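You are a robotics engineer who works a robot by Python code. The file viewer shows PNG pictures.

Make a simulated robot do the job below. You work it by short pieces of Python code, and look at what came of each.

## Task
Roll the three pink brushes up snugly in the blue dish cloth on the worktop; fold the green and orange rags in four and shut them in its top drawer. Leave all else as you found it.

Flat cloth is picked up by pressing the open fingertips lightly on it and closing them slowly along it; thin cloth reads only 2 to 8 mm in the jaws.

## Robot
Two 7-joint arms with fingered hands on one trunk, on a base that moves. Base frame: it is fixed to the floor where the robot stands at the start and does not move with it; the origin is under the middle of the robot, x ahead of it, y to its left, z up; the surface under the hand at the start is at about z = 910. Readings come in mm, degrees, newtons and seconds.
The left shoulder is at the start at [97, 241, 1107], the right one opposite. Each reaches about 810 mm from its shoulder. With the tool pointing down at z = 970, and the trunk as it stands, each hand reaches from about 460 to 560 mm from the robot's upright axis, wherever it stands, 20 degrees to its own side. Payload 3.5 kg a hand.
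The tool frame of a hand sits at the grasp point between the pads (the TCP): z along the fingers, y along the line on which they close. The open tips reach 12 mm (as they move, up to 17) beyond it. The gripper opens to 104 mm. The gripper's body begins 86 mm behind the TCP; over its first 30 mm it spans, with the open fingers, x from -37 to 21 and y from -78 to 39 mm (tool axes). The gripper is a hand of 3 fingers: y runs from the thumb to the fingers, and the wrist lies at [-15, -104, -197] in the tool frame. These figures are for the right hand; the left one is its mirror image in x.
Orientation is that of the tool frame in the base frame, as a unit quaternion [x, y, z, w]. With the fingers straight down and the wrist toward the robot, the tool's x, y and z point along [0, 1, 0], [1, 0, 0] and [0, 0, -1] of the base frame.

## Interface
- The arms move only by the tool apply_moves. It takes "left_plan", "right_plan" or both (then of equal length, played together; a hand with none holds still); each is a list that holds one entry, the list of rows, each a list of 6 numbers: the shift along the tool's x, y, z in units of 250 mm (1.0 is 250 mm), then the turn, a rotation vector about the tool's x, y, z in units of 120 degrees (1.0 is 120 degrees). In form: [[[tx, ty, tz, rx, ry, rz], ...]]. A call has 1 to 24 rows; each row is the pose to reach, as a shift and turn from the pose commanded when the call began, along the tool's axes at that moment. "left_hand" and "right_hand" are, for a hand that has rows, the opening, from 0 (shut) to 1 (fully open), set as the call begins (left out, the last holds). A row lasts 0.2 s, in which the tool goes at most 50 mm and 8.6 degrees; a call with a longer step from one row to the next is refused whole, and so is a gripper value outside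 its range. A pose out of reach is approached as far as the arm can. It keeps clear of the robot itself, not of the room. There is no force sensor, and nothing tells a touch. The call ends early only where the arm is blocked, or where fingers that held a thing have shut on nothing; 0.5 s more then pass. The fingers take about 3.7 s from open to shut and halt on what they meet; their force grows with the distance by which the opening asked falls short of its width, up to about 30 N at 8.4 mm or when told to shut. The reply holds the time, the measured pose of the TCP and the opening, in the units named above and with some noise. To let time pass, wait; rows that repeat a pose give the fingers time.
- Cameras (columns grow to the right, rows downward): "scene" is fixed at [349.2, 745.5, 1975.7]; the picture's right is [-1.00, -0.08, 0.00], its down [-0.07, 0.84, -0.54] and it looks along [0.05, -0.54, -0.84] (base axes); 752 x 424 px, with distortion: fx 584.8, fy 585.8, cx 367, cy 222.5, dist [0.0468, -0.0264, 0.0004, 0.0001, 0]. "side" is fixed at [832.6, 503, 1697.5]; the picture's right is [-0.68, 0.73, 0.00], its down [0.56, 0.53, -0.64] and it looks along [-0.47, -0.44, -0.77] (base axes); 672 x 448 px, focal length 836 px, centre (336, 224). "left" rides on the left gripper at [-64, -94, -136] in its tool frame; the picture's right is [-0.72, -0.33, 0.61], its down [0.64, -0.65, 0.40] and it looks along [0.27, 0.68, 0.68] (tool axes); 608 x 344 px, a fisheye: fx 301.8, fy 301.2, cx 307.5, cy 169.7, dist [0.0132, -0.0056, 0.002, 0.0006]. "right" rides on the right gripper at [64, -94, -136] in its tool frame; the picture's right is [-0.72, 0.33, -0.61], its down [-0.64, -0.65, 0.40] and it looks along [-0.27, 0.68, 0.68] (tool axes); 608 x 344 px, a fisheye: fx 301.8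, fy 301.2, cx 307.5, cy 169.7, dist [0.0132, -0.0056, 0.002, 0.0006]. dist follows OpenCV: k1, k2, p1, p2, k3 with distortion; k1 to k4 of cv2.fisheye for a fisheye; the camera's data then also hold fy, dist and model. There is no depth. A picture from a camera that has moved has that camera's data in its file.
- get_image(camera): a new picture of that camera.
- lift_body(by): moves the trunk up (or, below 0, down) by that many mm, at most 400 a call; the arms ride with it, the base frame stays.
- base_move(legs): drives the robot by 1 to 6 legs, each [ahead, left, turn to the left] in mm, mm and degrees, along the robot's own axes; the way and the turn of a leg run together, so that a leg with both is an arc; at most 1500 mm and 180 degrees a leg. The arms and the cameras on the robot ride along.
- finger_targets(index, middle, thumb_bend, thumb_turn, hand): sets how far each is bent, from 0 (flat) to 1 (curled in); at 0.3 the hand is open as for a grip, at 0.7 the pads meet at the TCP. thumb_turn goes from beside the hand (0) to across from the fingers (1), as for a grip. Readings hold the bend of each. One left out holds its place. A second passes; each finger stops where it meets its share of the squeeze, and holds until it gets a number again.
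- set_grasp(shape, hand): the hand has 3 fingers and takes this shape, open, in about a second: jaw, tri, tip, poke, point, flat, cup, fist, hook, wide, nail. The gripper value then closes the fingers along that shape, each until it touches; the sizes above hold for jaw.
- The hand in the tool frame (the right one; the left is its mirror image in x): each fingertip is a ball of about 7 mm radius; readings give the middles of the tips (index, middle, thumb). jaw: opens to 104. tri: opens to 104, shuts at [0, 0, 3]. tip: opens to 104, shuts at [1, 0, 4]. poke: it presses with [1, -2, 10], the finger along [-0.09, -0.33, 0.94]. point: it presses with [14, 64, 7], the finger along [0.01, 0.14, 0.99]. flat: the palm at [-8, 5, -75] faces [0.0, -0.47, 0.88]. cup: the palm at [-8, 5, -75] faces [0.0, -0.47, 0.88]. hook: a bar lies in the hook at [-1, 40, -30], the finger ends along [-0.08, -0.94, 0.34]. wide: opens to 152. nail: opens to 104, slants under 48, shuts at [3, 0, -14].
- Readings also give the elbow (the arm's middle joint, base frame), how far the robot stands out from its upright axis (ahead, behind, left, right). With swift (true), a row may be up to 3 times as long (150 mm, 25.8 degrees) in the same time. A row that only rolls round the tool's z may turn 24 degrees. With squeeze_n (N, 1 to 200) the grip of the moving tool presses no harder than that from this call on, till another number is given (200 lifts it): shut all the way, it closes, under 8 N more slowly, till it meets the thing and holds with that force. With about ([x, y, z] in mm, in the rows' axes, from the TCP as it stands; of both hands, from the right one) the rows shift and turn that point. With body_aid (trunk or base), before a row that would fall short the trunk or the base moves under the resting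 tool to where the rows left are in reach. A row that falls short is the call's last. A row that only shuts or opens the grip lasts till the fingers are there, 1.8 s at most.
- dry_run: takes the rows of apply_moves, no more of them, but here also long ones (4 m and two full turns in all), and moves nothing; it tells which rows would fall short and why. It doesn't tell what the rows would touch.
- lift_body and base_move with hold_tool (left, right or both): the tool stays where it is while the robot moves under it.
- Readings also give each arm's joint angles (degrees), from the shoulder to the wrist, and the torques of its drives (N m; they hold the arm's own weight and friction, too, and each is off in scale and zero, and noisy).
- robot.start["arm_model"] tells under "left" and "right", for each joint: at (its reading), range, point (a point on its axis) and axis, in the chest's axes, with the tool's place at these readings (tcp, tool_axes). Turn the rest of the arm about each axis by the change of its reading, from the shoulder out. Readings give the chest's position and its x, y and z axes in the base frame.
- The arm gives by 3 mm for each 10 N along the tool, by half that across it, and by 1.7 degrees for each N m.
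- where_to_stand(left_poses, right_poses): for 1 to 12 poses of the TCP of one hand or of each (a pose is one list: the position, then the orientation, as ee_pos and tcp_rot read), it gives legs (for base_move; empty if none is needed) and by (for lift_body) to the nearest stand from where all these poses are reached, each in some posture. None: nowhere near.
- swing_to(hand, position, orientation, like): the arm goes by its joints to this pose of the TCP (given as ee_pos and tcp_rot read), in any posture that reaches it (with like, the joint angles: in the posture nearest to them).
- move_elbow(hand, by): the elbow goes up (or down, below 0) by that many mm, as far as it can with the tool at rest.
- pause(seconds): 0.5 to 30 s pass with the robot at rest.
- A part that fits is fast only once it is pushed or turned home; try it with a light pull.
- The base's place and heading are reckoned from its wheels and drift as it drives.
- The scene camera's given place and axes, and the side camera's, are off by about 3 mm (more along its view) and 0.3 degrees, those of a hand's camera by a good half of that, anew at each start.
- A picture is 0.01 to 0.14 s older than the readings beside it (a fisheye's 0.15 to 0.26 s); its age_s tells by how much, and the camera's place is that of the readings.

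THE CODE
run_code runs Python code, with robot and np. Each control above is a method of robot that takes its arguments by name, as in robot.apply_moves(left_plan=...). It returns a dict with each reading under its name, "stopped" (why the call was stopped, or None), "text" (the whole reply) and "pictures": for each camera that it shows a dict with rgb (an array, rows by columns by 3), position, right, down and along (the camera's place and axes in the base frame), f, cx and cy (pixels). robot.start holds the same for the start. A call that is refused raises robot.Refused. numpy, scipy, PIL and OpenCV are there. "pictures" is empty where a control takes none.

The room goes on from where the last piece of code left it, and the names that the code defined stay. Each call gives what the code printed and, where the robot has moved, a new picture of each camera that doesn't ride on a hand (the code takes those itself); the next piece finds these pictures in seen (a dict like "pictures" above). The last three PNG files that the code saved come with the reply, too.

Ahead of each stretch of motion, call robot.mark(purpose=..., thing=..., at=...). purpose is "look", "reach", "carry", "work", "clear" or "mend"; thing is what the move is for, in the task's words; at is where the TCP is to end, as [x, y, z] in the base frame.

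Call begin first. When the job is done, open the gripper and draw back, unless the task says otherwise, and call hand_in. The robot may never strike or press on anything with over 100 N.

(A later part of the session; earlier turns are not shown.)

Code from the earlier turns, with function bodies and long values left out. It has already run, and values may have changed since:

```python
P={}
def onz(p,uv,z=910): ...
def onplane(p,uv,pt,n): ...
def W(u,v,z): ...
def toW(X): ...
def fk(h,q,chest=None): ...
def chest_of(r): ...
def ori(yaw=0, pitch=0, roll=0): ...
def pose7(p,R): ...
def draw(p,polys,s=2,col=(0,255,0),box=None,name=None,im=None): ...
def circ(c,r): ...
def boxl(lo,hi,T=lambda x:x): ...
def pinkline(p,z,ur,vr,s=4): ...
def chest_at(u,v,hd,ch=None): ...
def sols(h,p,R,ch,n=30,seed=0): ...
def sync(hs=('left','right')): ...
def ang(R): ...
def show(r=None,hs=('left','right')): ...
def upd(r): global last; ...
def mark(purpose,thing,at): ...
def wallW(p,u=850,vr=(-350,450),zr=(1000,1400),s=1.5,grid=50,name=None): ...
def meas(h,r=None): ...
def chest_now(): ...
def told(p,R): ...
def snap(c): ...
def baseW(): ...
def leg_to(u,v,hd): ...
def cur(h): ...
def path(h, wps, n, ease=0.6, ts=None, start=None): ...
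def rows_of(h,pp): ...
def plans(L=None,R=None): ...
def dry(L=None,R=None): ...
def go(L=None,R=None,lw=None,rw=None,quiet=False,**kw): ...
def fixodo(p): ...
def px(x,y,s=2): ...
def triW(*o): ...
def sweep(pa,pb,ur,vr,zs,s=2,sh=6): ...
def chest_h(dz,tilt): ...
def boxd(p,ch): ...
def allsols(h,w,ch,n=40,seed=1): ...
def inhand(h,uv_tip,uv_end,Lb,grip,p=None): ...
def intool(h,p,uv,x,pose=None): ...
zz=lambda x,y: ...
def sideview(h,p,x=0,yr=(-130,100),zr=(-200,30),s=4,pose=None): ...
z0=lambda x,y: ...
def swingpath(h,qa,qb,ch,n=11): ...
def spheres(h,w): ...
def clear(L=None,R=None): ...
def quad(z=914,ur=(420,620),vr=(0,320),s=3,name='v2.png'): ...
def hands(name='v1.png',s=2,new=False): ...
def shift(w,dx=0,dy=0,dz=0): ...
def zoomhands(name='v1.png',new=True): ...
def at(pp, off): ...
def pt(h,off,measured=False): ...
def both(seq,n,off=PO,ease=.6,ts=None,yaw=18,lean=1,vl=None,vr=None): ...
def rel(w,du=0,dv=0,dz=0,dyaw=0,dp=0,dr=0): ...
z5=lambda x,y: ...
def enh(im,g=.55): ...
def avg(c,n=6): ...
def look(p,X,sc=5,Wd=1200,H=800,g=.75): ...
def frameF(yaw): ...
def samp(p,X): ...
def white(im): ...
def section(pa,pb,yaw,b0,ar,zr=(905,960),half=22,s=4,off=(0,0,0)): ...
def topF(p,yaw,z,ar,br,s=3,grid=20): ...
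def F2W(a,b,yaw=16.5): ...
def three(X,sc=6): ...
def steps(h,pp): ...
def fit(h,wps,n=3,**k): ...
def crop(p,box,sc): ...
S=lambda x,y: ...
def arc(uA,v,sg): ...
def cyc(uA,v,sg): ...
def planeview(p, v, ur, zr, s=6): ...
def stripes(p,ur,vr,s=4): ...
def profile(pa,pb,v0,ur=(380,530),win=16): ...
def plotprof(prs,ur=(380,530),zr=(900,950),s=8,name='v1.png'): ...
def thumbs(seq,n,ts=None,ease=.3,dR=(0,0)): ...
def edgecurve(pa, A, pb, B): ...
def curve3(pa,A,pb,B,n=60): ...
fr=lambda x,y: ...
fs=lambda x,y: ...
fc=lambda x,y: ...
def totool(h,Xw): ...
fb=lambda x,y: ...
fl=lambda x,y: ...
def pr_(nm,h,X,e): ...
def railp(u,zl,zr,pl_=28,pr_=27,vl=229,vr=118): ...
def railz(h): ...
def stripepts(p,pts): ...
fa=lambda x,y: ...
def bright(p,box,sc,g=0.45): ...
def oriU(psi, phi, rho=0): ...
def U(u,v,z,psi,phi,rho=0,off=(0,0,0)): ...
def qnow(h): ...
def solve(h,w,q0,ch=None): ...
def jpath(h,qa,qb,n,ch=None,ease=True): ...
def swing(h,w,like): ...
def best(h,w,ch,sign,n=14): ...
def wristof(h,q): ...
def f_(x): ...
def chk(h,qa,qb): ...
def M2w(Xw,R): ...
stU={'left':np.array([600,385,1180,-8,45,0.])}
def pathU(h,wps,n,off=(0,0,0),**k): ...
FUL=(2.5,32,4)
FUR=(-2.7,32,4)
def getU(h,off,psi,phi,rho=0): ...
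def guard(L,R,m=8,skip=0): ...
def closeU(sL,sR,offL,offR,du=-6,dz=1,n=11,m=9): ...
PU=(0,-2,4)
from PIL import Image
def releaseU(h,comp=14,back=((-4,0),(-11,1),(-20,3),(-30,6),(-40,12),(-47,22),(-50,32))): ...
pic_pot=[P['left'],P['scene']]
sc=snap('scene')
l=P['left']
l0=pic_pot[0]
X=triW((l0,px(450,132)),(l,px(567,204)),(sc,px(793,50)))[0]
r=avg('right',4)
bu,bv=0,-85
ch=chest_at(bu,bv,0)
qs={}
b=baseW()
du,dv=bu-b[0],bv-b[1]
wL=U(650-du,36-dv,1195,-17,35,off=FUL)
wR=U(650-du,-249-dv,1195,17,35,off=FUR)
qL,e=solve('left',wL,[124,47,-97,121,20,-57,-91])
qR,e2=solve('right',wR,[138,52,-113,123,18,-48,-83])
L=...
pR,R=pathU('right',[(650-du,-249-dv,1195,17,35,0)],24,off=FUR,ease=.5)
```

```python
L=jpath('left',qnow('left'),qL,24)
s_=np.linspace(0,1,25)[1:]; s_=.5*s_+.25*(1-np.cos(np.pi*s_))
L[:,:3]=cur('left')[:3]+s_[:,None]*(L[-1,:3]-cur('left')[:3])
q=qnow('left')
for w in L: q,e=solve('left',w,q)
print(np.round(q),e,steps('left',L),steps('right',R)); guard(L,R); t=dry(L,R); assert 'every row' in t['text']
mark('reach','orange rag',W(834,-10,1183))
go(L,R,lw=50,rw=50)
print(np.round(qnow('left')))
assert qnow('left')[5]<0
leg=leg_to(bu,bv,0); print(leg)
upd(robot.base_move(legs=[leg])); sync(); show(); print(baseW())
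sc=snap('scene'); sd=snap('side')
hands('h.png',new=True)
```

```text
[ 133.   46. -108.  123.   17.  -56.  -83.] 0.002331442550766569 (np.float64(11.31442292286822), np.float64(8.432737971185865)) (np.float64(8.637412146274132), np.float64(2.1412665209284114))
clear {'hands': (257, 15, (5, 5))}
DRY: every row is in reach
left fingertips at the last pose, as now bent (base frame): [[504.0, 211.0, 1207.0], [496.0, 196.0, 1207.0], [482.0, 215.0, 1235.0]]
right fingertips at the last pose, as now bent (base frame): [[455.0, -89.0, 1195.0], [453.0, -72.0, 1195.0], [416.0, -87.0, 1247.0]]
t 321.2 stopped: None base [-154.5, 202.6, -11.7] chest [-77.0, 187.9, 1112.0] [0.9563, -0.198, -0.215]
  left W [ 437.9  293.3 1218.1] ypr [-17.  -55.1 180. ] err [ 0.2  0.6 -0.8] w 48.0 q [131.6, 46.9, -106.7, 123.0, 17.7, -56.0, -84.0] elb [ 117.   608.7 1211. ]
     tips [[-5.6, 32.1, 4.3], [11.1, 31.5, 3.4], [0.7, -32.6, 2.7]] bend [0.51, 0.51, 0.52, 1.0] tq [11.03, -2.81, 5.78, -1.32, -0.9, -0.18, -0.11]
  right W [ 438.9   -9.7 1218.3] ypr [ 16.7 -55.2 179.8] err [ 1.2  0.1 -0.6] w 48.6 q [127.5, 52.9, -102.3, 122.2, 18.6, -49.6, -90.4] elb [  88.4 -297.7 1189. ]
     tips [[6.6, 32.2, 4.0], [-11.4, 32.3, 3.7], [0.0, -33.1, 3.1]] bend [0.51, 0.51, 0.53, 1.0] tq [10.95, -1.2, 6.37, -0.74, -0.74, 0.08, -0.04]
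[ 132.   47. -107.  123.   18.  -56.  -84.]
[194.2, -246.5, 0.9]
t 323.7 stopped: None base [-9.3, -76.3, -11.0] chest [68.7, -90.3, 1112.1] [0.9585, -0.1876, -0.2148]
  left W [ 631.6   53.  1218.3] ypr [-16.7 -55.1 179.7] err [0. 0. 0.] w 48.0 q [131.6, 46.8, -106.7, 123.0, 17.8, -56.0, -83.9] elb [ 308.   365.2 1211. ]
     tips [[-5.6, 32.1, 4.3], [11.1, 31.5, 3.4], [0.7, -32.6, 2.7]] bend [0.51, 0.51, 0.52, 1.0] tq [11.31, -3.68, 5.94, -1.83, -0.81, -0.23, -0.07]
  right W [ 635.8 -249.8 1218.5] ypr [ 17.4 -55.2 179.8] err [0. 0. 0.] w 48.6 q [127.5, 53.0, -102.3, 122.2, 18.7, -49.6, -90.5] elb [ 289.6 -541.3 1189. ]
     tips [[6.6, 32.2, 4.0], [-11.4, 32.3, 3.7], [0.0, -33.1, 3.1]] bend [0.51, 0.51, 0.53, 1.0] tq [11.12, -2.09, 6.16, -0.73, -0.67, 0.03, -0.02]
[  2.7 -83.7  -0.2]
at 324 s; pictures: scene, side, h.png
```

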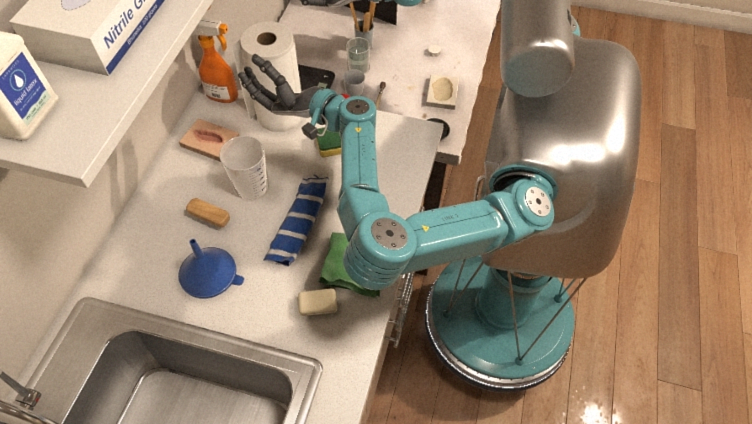

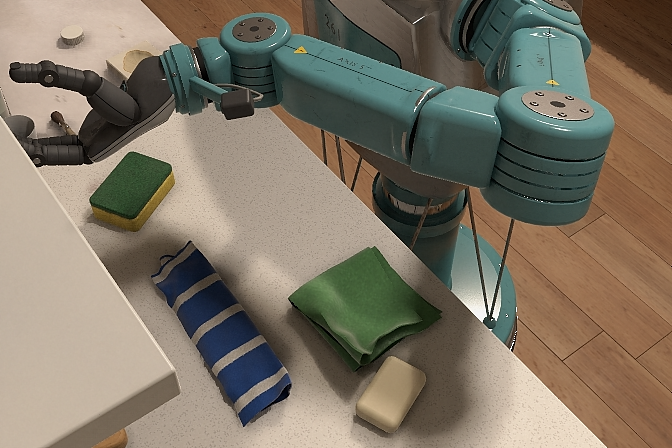

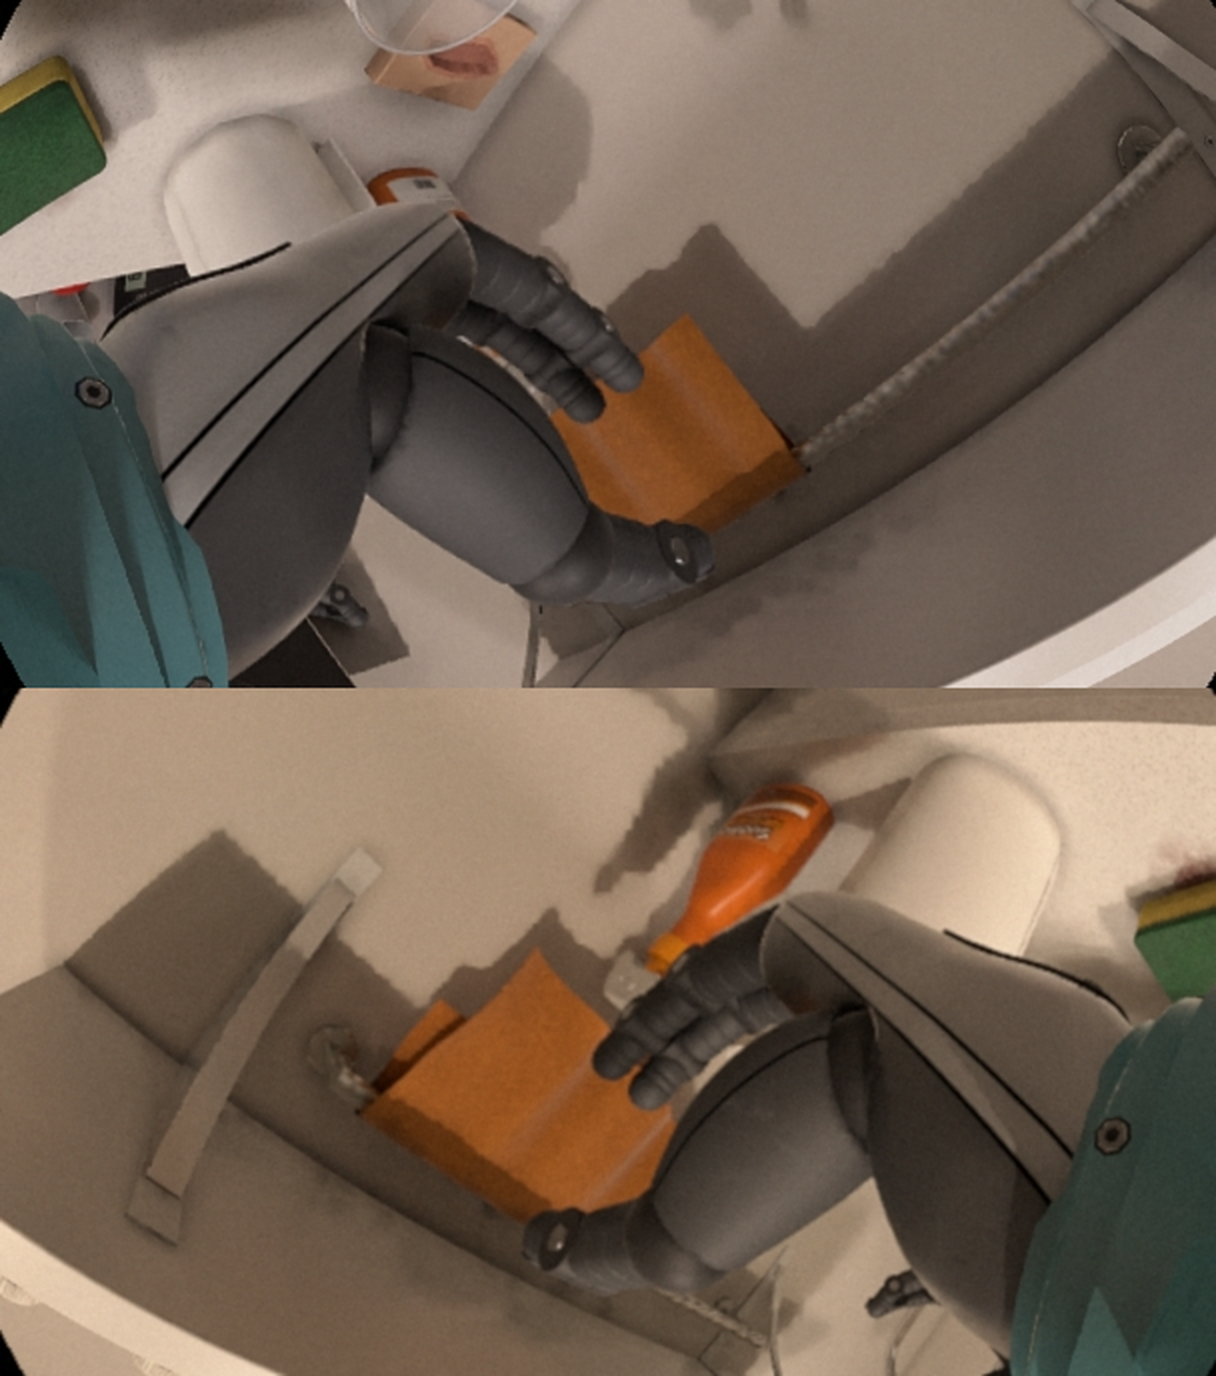

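```python
l1,r1=avg('left',3),avg('right',3)
cL=toW(onplane(l1,px(687,315),W(830,0,0),W(1,0,0))); cR=toW(onplane(r1,px(537,949-688),W(830,0,0),W(1,0,0)))
print(cL,cR)
stU['left']=getU('left',FUL,-17,35); stU['right']=getU('right',FUR,17,35)
pL,L=pathU('left',[(785,cL[1]-18+14,cL[2]-13,-17,45,0)],8,off=FUL,ease=.6)
pR,R=pathU('right',[(785,cR[1]+18-14,cR[2]-12,17,45,0)],8,off=FUR,ease=.6)
guard(L,R,m=15); t=dry(L,R); assert 'every row' in t['text']
go(L,R); stU['left']=pL[-1]; stU['right']=pR[-1]
l2,r2=avg('left',3),avg('right',3)
hands('h.png',new=True)
```

```text
[ 830.    -0.3 1168.4] [ 830.  -222.5 1148.4]
clear {'l-paper': (38, 7, 5), 'hands': (187, 7, (9, 9))}
DRY: every row is in reach
left fingertips at the last pose, as now bent (base frame): [[778.0, -137.0, 1155.0], [770.0, -152.0, 1155.0], [734.0, -121.0, 1201.0]]
right fingertips at the last pose, as now bent (base frame): [[734.0, -364.0, 1136.0], [733.0, -347.0, 1136.0], [687.0, -363.0, 1182.0]]
t 326.3 stopped: None base [-9.2, -76.6, -11.0] chest [69.0, -90.6, 1112.1] [0.9585, -0.1875, -0.2149]
  left W [ 761.7    5.4 1174.6] ypr [-16.9 -45.1 179.9] err [ 0.3 -0.2 -0.6] w 48.0 q [110.5, 27.8, -101.7, 86.5, -11.9, -43.6, -70.5] elb [ 383.6  278.8 1141. ]
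     tips [[-5.6, 32.1, 4.3], [11.1, 31.5, 3.4], [0.7, -32.6, 2.7]] bend [0.51, 0.51, 0.52, 1.0] tq [15.51, -1.11, 6.28, -0.39, -0.68, -0.35, -0.1]
  right W [ 761.  -228.3 1156. ] ypr [  17.   -44.9 -180. ] err [-0.5  0.3 -0.2] w 48.9 q [103.2, 36.0, -94.4, 88.8, -18.1, -37.3, -72.5] elb [ 362.9 -472.4 1109. ]
     tips [[6.6, 32.2, 4.0], [-11.4, 32.3, 3.7], [0.0, -33.1, 3.1]] bend [0.51, 0.51, 0.53, 1.0] tq [15.69, 0.8, 6.39, 0.96, -0.45, -0.35, -0.07]
at 326 s; pictures: scene, side, h.png
```

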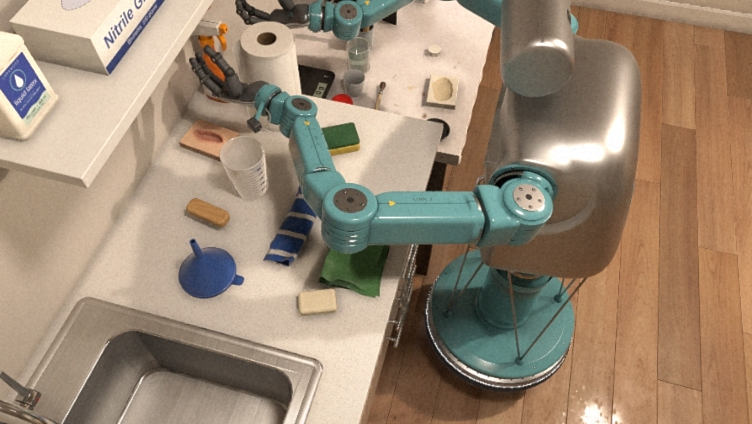

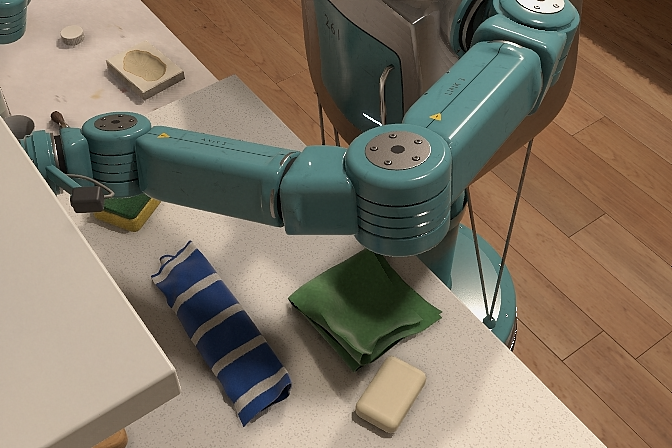

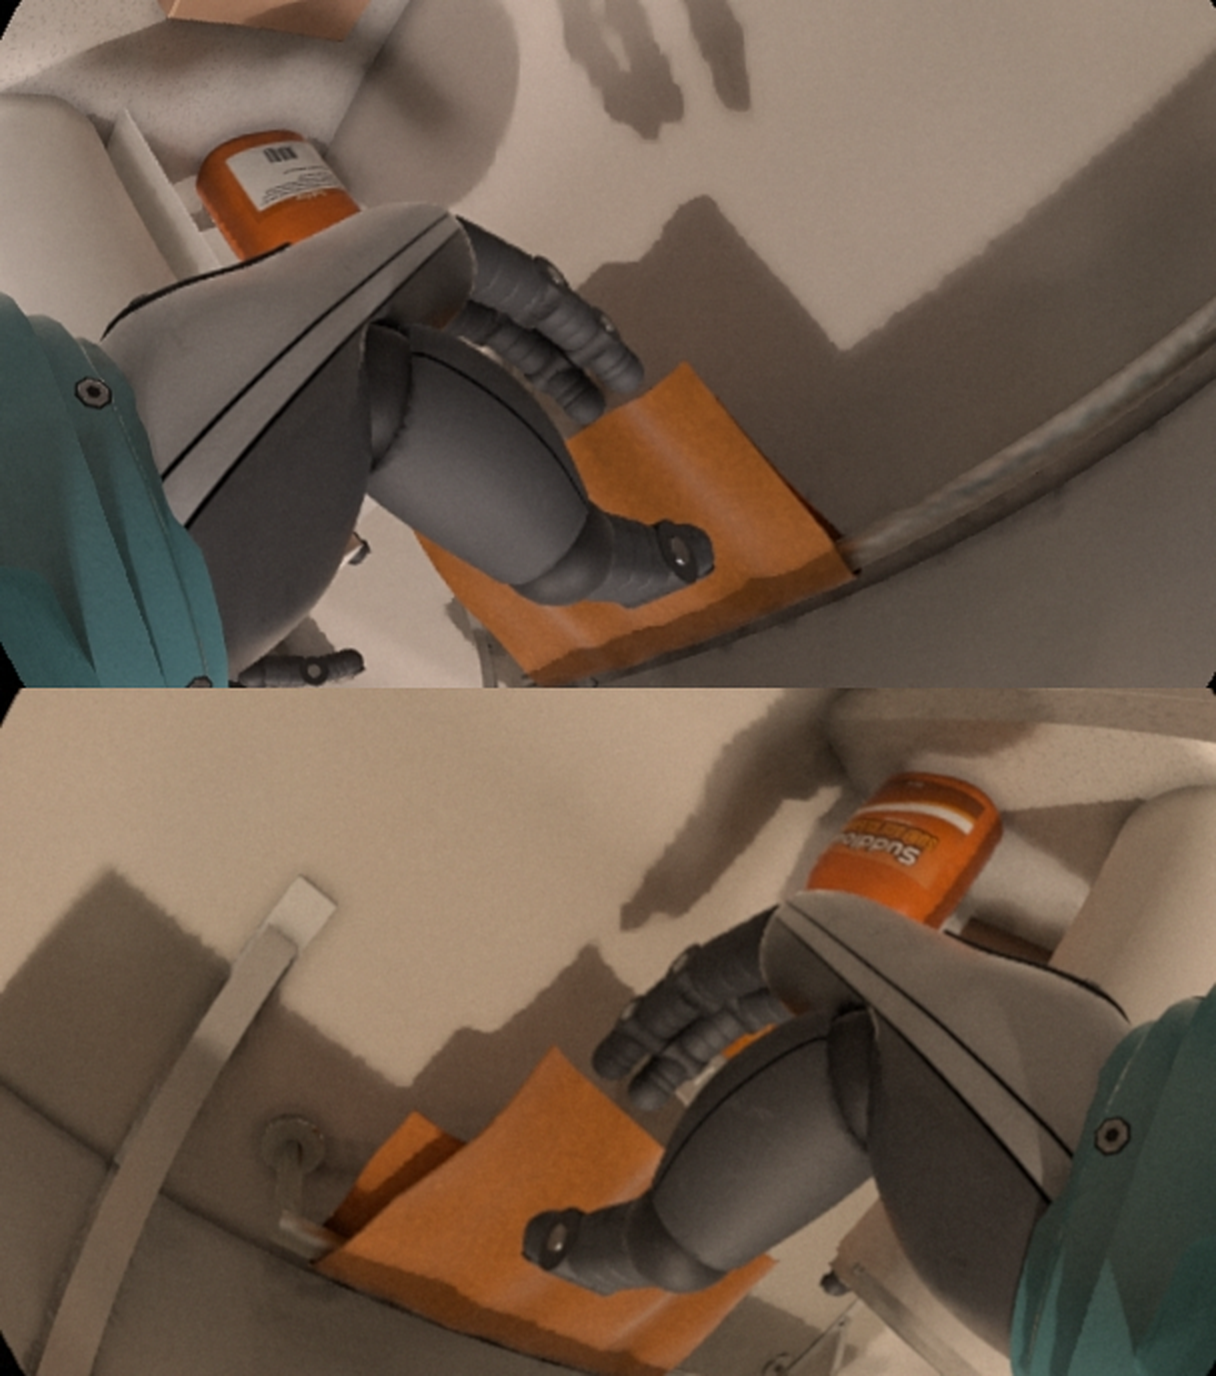

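```python
print('L',triW((l1,px(687,315)),(l2,px(685,361))))
print('R',triW((r1,px(537,949-688)),(r2,px(556,1047-688))))
print('R back',triW((r1,px(441,1000-688)),(r2,px(415,1111-688))))
print('R top',triW((r1,px(360,1111-688)),(r2,px(313,1262-688))))
print('L top',triW((l1,px(808,469)),(l2,px(857,574))))
print('left corner from right cam', triW((l2,px(685,361)),(r2,px(778,1261-688))))
print('right corner from left cam', triW((l2,px(417,538)),(r2,px(556,1047-688))))
for uu in (820,830,840):
    print(uu,[toW(onplane(l2,px(*p_),W(uu,0,0),W(1,0,0))).round(0) for p_ in [(685,361),(640,397),(600,420),(568,438)]],[toW(onplane(r2,px(p_[0],p_[1]-688),W(uu,0,0),W(1,0,0))).round(0) for p_ in [(556,1047),(600,1092),(630,1118),(660,1145)]])
print(toW(l2['position']),toW(r2['position']))
a=np.array(wallW(l2,830,(-260,40),(1120,1310),3)); b=np.array(wallW(r2,830,(-260,40),(1120,1310),3))
Image.fromarray(np.vstack([a,b])).save('a.png')
```

```text
L (array([ 832.4,   -1. , 1168.2]), [0.3, 0.3])
R (array([ 831.4, -220.9, 1147.6]), [1.0, 1.0])
R back (array([ 852.7, -239.4, 1208.8]), [0.4, 0.4])
R top (array([ 833.9, -240.7, 1290.2]), [0.9, 0.9])
L top (array([ 832.5,   -4.6, 1291.8]), [0.8, 0.8])
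left corner from right cam (array([ 828.8,    1.3, 1167.9]), [0.0, 0.0])
right corner from left cam (array([ 826.7, -222.3, 1150.2]), [3.4, 3.4])
820 [array([ 820.,    6., 1167.]), array([ 820.,  -20., 1167.]), array([ 820.,  -43., 1164.]), array([ 820.,  -63., 1162.])] [array([ 820., -226., 1146.]), array([ 820., -197., 1149.]), array([ 820., -177., 1150.]), array([ 820., -154., 1152.])]
830 [array([ 830.,    1., 1168.]), array([ 830.,  -27., 1168.]), array([ 830.,  -50., 1165.]), array([ 830.,  -72., 1163.])] [array([ 830., -221., 1147.]), array([ 830., -190., 1150.]), array([ 830., -169., 1151.]), array([ 830., -144., 1153.])]
840 [array([ 840.,   -5., 1169.]), array([ 840.,  -33., 1169.]), array([ 840.,  -58., 1166.]), array([ 840.,  -81., 1164.])] [array([ 840., -215., 1148.]), array([ 840., -183., 1152.]), array([ 840., -161., 1153.]), array([ 840., -135., 1154.])]
[ 623.8  113.9 1145.2] [ 624.5 -337.3 1126.5]
at 326 s; pictures: a.png
```

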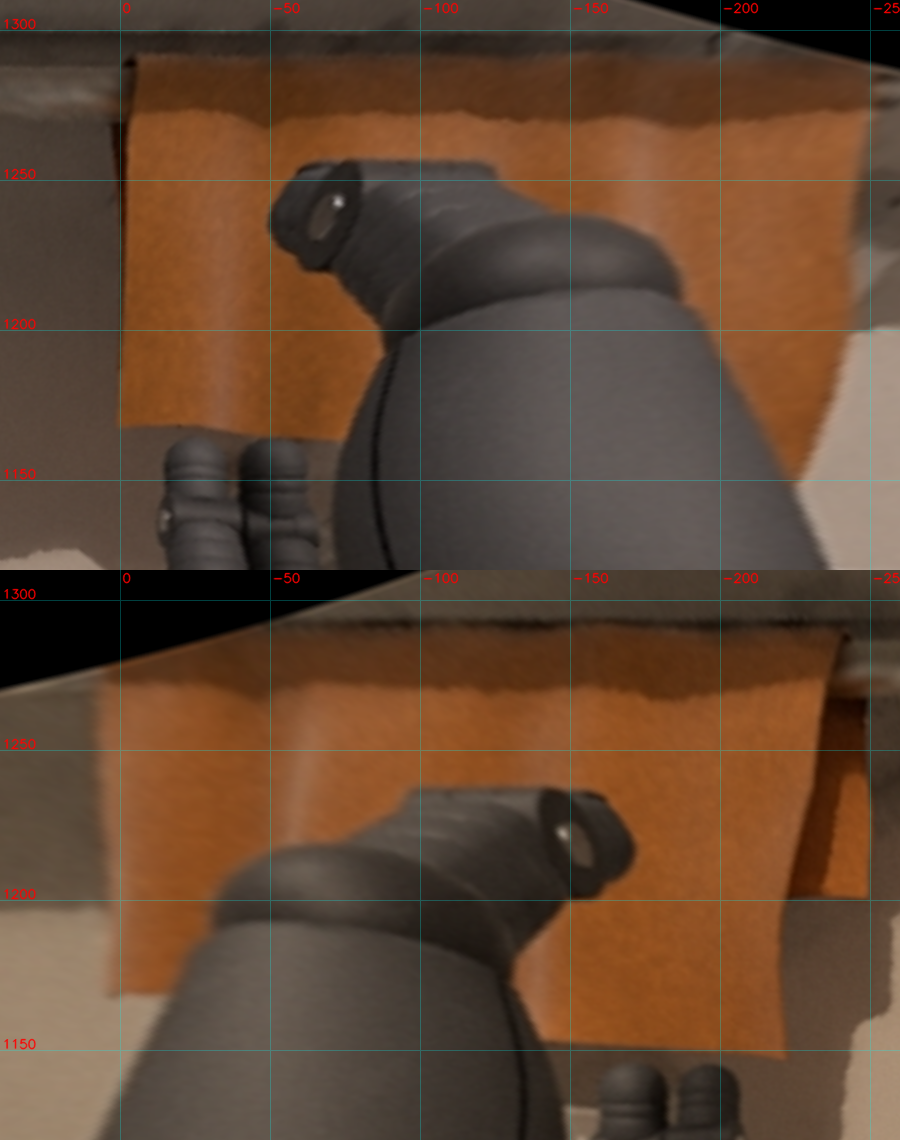

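```python
hl,hr=1168,1149; vl,vr=-17,-206
pL,L=pathU('left',[(830,vl+4,hl-13,-17,45,0),(849,vl,hl-11,-17,45,0),(850,vl,hl-1,-17,45,0),(841,vl,hl+8,-17,45,0),(834,vl,hl+18,-17,45,0)],12,off=FUL,ts=np.array([3.5,5.5,7,8.5,10]),ease=.3)
pR,R=pathU('right',[(830,vr-4,hr-13,17,45,0),(849,vr,hr-11,17,45,0),(850,vr,hr-1,17,45,0),(840,vr,hr+8,17,45,0),(832,vr,hr+18,17,45,0)],12,off=FUR,ts=np.array([3.5,5.5,7,8.5,10]),ease=.3)
guard(L,R,m=15); t=dry(L,R); assert 'every row' in t['text']
mark('reach','orange rag',W(*L[-1][:3]))
go(L,R); stU['left']=pL[-1]; stU['right']=pR[-1]
hands('h.png',new=True)
```

```text
clear {'l-paper': (32, 11, 4), 'l-cup': (35, 5, 2), 'r-paper': (34, 11, 4), 'hands': (162, 11, (9, 9))}
DRY: every row is in reach
left fingertips at the last pose, as now bent (base frame): [[824.0, -159.0, 1186.0], [816.0, -174.0, 1186.0], [780.0, -143.0, 1231.0]]
right fingertips at the last pose, as now bent (base frame): [[783.0, -360.0, 1167.0], [781.0, -344.0, 1167.0], [736.0, -360.0, 1212.0]]
t 329.2 stopped: None base [-9.2, -76.6, -11.0] chest [68.9, -90.6, 1112.6] [0.9586, -0.1876, -0.2144]
  left W [ 810.9   -7.2 1205.4] ypr [ -16.8  -45.2 -180. ] err [ 0.6 -0.  -0.4] w 48.0 q [112.5, 18.8, -101.9, 67.7, -9.0, -33.0, -69.8] elb [ 396.3  233.4 1154. ]
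     tips [[-5.6, 32.1, 4.3], [11.1, 31.5, 3.4], [0.7, -32.6, 2.7]] bend [0.51, 0.51, 0.52, 1.0] tq [16.75, -1.89, 5.55, -1.17, -0.5, -0.32, -0.13]
  right W [ 807.5 -216.  1186.5] ypr [  17.  -45. -180.] err [-0.9  0.  -0.3] w 48.9 q [107.2, 27.3, -95.9, 72.3, -15.6, -29.2, -70.5] elb [ 382.5 -431.  1129. ]
     tips [[6.6, 32.2, 4.0], [-11.4, 32.3, 3.7], [0.0, -33.1, 3.1]] bend [0.51, 0.51, 0.53, 1.0] tq [16.22, 0.52, 6.27, 0.07, -0.5, -0.2, 0.02]
at 329 s; pictures: scene, side, h.png
```

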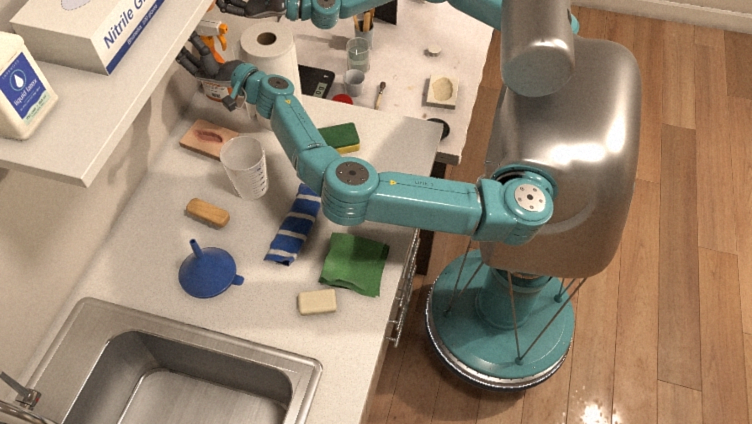

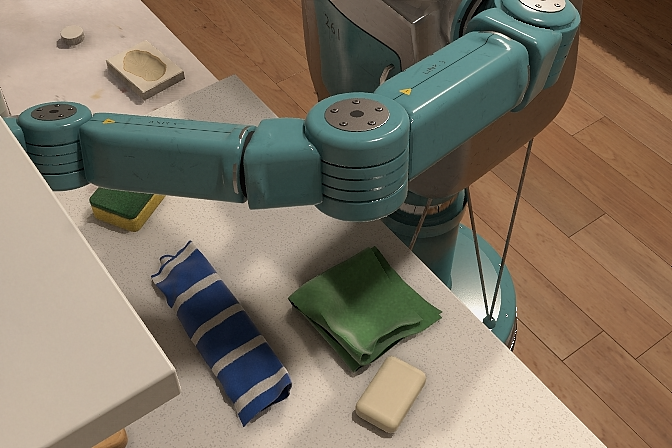

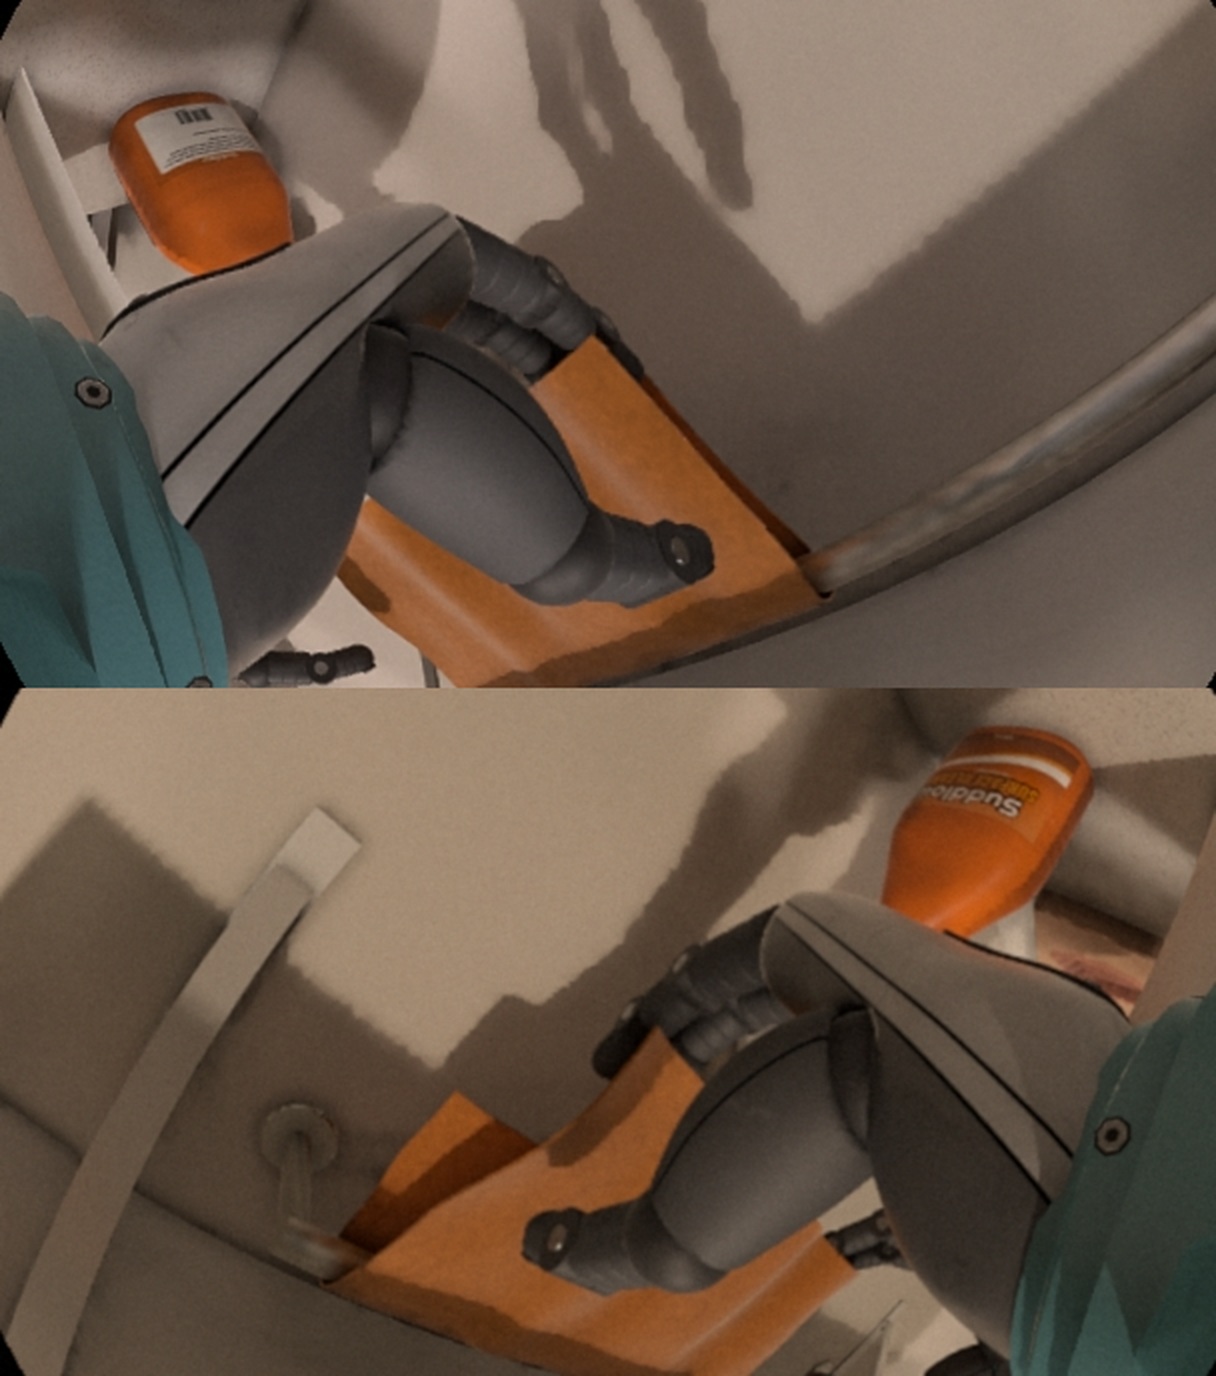

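```python
r=P['right']; l=P['left']
p0,R0=meas('right')
print('cam',toW(r['position']))
for t_ in ([6.6,32.2,4],[-11.4,32.3,3.7]): print('tip',toW(p0+R0@np.array(t_)).round(1))
for uu in (808,815,822,829):
    print(uu,[toW(onplane(r,px(p_[0],p_[1]-688),W(uu,0,0),W(1,0,0))).round(0).tolist() for p_ in [(657,1027),(630,1058),(600,1097),(560,1130),(703,1080)]])
    print('   L',[toW(onplane(l,px(*p_),W(uu,0,0),W(1,0,0))).round(0).tolist() for p_ in [(338,577),(380,615),(425,655),(596,335),(640,378)]])
Image.fromarray((255*(np.array(Image.fromarray(avg('right',4)['rgb']).crop((240,120,400,260)).resize((1280,1120),Image.LANCZOS))/255.)**.6).astype('uint8')).save('a.png')
```

```text
cam [ 670.9 -325.  1156.9]
tip [ 833.9 -214.8 1166.5]
tip [ 828.5 -197.7 1166.3]
808 [[808.0, -227.0, 1149.0], [808.0, -227.0, 1160.0], [808.0, -226.0, 1174.0], [808.0, -229.0, 1188.0], [808.0, -201.0, 1151.0]]
   L [[808.0, -216.0, 1171.0], [808.0, -208.0, 1200.0], [808.0, -202.0, 1231.0], [808.0, 12.0, 1171.0], [808.0, 13.0, 1187.0]]
815 [[815.0, -222.0, 1148.0], [815.0, -222.0, 1160.0], [815.0, -221.0, 1175.0], [815.0, -224.0, 1190.0], [815.0, -195.0, 1150.0]]
   L [[815.0, -232.0, 1171.0], [815.0, -224.0, 1202.0], [815.0, -217.0, 1234.0], [815.0, 7.0, 1170.0], [815.0, 9.0, 1188.0]]
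822 [[822.0, -217.0, 1148.0], [822.0, -217.0, 1160.0], [822.0, -216.0, 1176.0], [822.0, -219.0, 1191.0], [822.0, -189.0, 1150.0]]
   L [[822.0, -248.0, 1170.0], [822.0, -240.0, 1203.0], [822.0, -233.0, 1237.0], [822.0, 3.0, 1170.0], [822.0, 4.0, 1188.0]]
829 [[829.0, -212.0, 1147.0], [829.0, -212.0, 1161.0], [829.0, -211.0, 1176.0], [829.0, -214.0, 1193.0], [829.0, -182.0, 1150.0]]
   L [[829.0, -265.0, 1170.0], [829.0, -256.0, 1204.0], [829.0, -249.0, 1240.0], [829.0, -2.0, 1170.0], [829.0, -0.0, 1189.0]]
at 329 s; pictures: a.png
```

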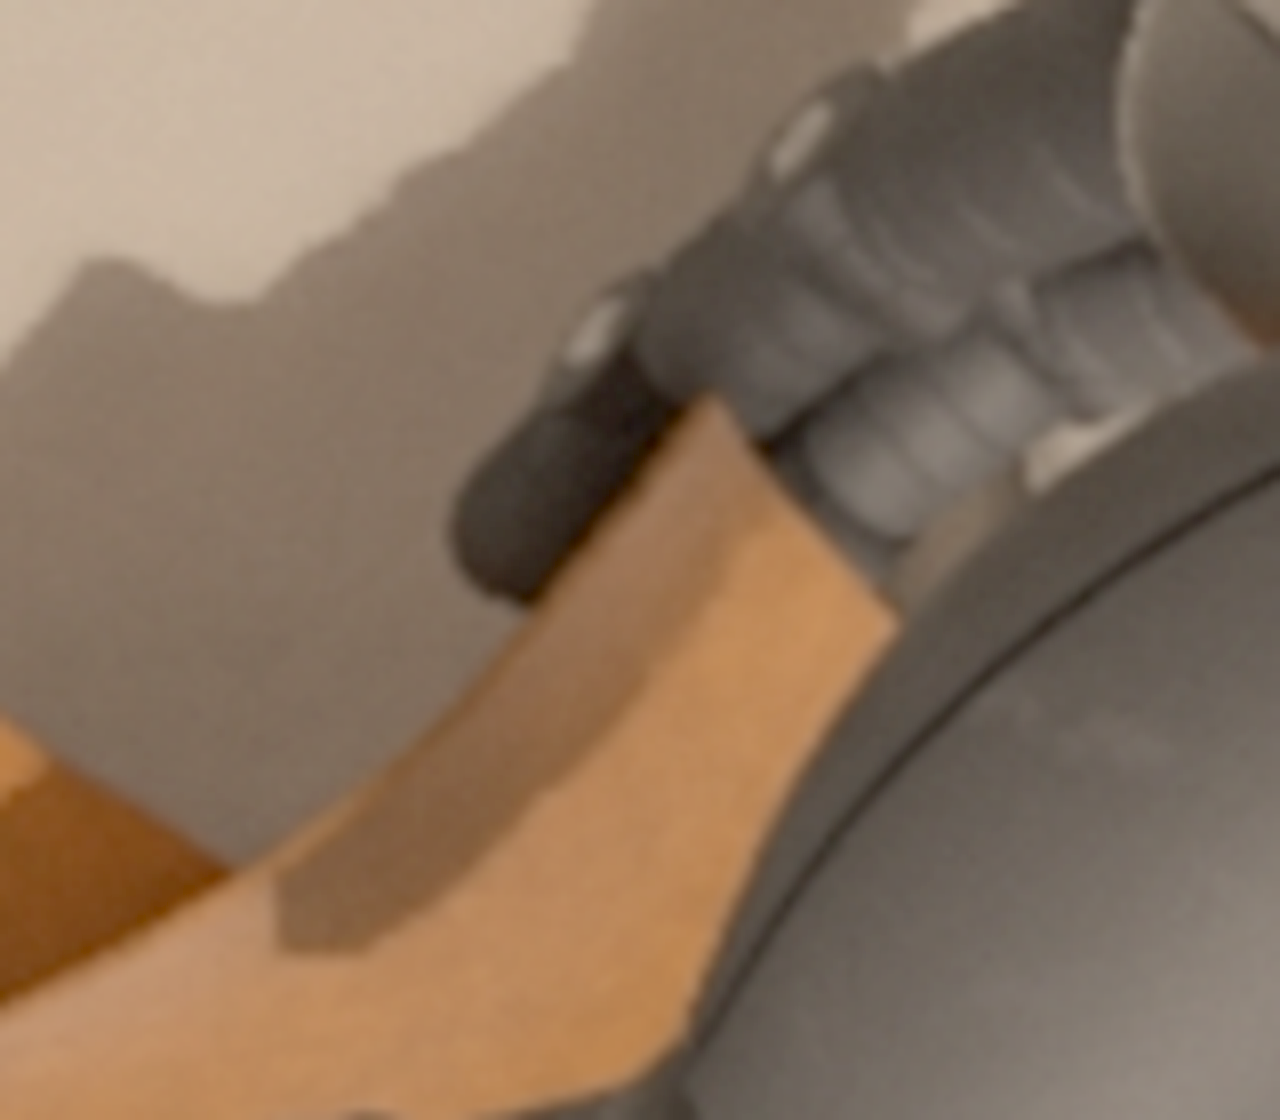

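```python
L,R=closeU(stU['left'],stU['right'],FUL,FUR)
guard(L,R,m=12); t=dry(L,R); assert 'every row' in t['text']
mark('reach','orange rag',W(*L[-1][:3]))
go(L,R,lw=0,rw=0,squeeze_n=14)
stU['left']=getU('left',PU,-17,45); stU['right']=getU('right',PU,17,45)
print(stU)
hands('h.png',new=True)
pL,L=pathU('left',[(772,-14,1246,-16,38,0),(700,-4,1296,-14,30,0),(640,6,1326,-12,26,0),(598,15,1372,-11,24,0)],16,off=PU,ease=.5)
pR,R=pathU('right',[(772,-208,1242,16,38,0),(700,-202,1296,14,30,0),(640,-194,1326,12,26,0),(598,-187,1372,11,24,0)],16,off=PU,ease=.5)
clear(L,R); t=dry(L,R); print(pL[:,:3].round())
```

```text
clear {'l-paper': (27, 10, 3), 'r-paper': (30, 10, 3), 'hands': (150, 8, (9, 9))}
DRY: every row is in reach
left fingertips at the last pose, as now bent (base frame): [[836.0, -167.0, 1167.0], [828.0, -182.0, 1167.0], [792.0, -151.0, 1212.0]]
right fingertips at the last pose, as now bent (base frame): [[797.0, -357.0, 1148.0], [795.0, -340.0, 1148.0], [750.0, -356.0, 1193.0]]
t 332.0 stopped: None base [-9.2, -76.6, -11.0] chest [68.9, -90.5, 1112.6] [0.9586, -0.1876, -0.2144]
  left W [ 823.8  -13.4 1186.4] ypr [-16.9 -45.1 179.9] err [ 0.2 -0.3 -0.2] w 0.0 q [109.2, 15.9, -100.5, 61.9, -13.5, -31.0, -67.5] elb [ 402.2  218.2 1138. ]
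     tips [[-6.5, 1.7, 4.2], [11.0, 2.7, 3.9], [0.1, -7.5, 3.9]] bend [0.7, 0.71, 0.7, 1.0] tq [16.73, -1.72, 5.26, -0.69, -0.54, -0.39, -0.1]
  right W [ 821.4 -209.9 1167.5] ypr [  17.   -44.9 -180. ] err [-0.3  0.2 -0.1] w 0.0 q [103.6, 24.2, -93.7, 66.4, -21.0, -26.9, -67.9] elb [ 389.7 -415.3 1113. ]
     tips [[7.0, 0.4, 4.5], [-10.7, 0.9, 5.5], [-1.0, -9.5, 4.0]] bend [0.71, 0.71, 0.7, 1.0] tq [16.43, -0.01, 5.98, 0.58, -0.37, -0.36, 0.0]
{'left': array([ 825. ,  -13.5, 1190.9,  -17. ,   45. ,    0. ]), 'right': array([ 823.1, -209.7, 1171.9,   17. ,   45. ,    0. ])}
clear {'l-paper': (26, 1, 4), 'l-shelf': (30, 9, 10), 'r-paper': (27, 4, 5), 'r-shelf': (30, 9, 10), 'hands': (148, 15, (2, 2))}
DRY: every row is in reach
left fingertips at the last pose, as now bent (base frame): [[598.0, -84.0, 1368.0], [591.0, -102.0, 1368.0], [592.0, -90.0, 1375.0]]
right fingertips at the last pose, as now bent (base frame): [[556.0, -293.0, 1369.0], [556.0, -279.0, 1370.0], [553.0, -288.0, 1378.0]]
[[ 818.  -14. 1199.]
 [ 809.  -14. 1209.]
 [ 798.  -14. 1221.]
 [ 785.  -14. 1234.]
 [ 770.  -14. 1248.]
 [ 753.  -13. 1261.]
 [ 734.  -10. 1275.]
 [ 714.   -6. 1287.]
 [ 694.   -3. 1299.]
 [ 673.    0. 1309.]
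 [ 653.    4. 1318.]
 [ 637.    7. 1328.]
 [ 623.    9. 1340.]
 [ 613.   12. 1352.]
 [ 604.   13. 1363.]
 [ 598.   15. 1372.]]
at 332 s; pictures: scene, side, h.png
```

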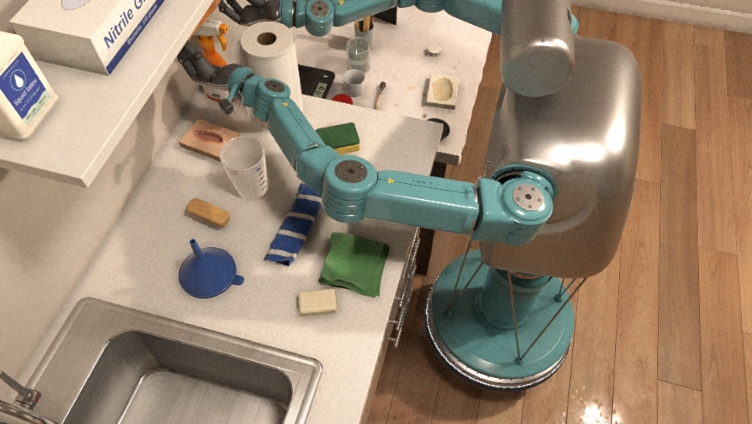

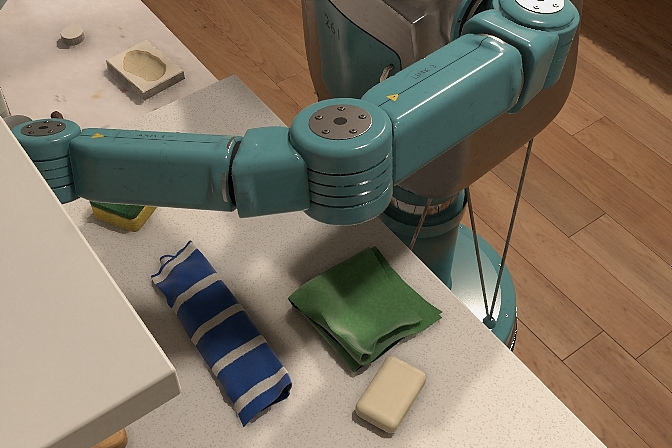

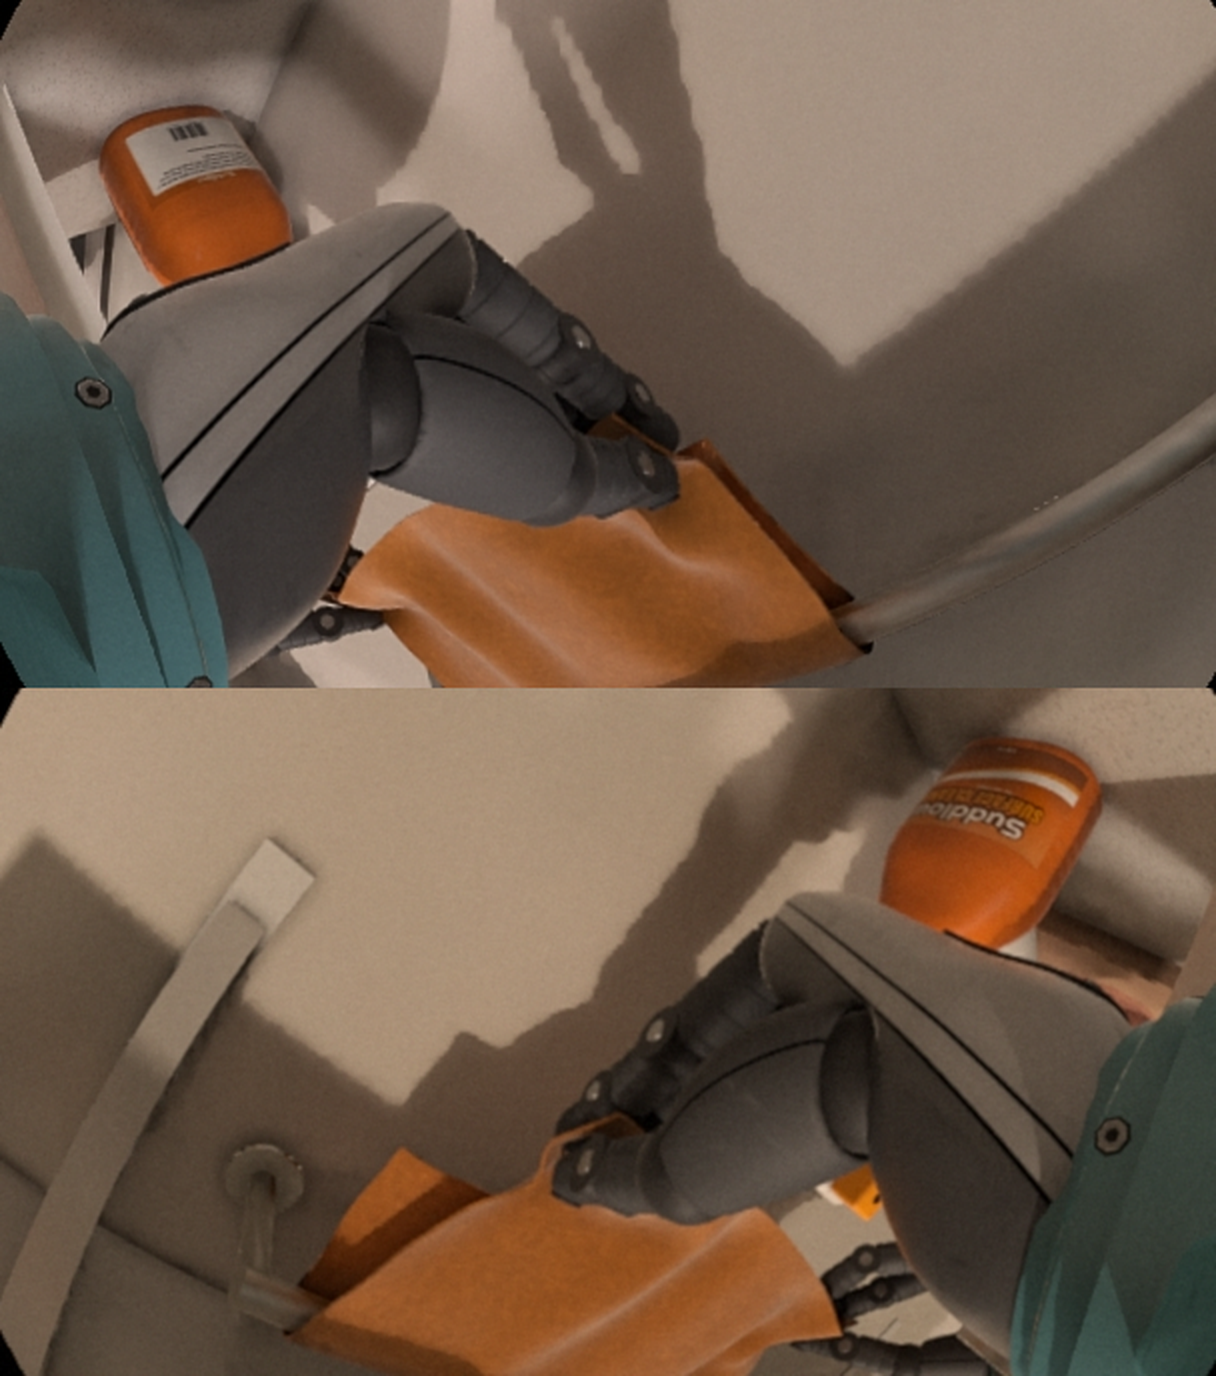

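```python
pic_before=[P['left'],P['right'],snap('scene')]
mark('carry','orange rag',W(*L[-1][:3]))
go(L,R); stU['left']=pL[-1]; stU['right']=pR[-1]
sc=snap('scene'); sd=snap('side')
Image.fromarray(sc['rgb']).resize((1504,848),Image.LANCZOS).save('a.png')
hands('h.png',new=True)
```

```text
t 336.2 stopped: None base [-9.2, -76.6, -11.0] chest [69.1, -90.7, 1112.3] [0.9585, -0.1875, -0.2148]
  left W [ 595.3   15.4 1368.6] ypr [-11.4 -66.  179.5] err [ 0.1 -0.1  0.1] w 0.0 q [152.5, 32.8, -95.9, 103.9, 65.6, -66.5, -107.6] elb [ 281.2  303.1 1313. ]
     tips [[-6.8, 1.3, 3.4], [11.0, 2.7, 3.9], [0.7, -6.7, 3.3]] bend [0.71, 0.71, 0.7, 1.0] tq [9.88, -2.88, 4.52, -3.31, -0.98, 0.23, -0.04]
  right W [ 594.4 -187.2 1367.5] ypr [ 10.9 -66.1 179.6] err [-0.8  0.3 -1. ] w 0.0 q [152.4, 33.5, -95.8, 104.3, 65.8, -65.7, -108.6] elb [ 276.2 -460.4 1311. ]
     tips [[4.4, 0.0, 2.3], [-9.7, 0.1, 4.1], [-1.0, -9.5, 4.0]] bend [0.71, 0.71, 0.7, 1.0] tq [10.52, -0.26, 4.57, -2.36, -0.84, 0.33, 0.0]
at 337 s; pictures: scene, side, a.png, h.png
```

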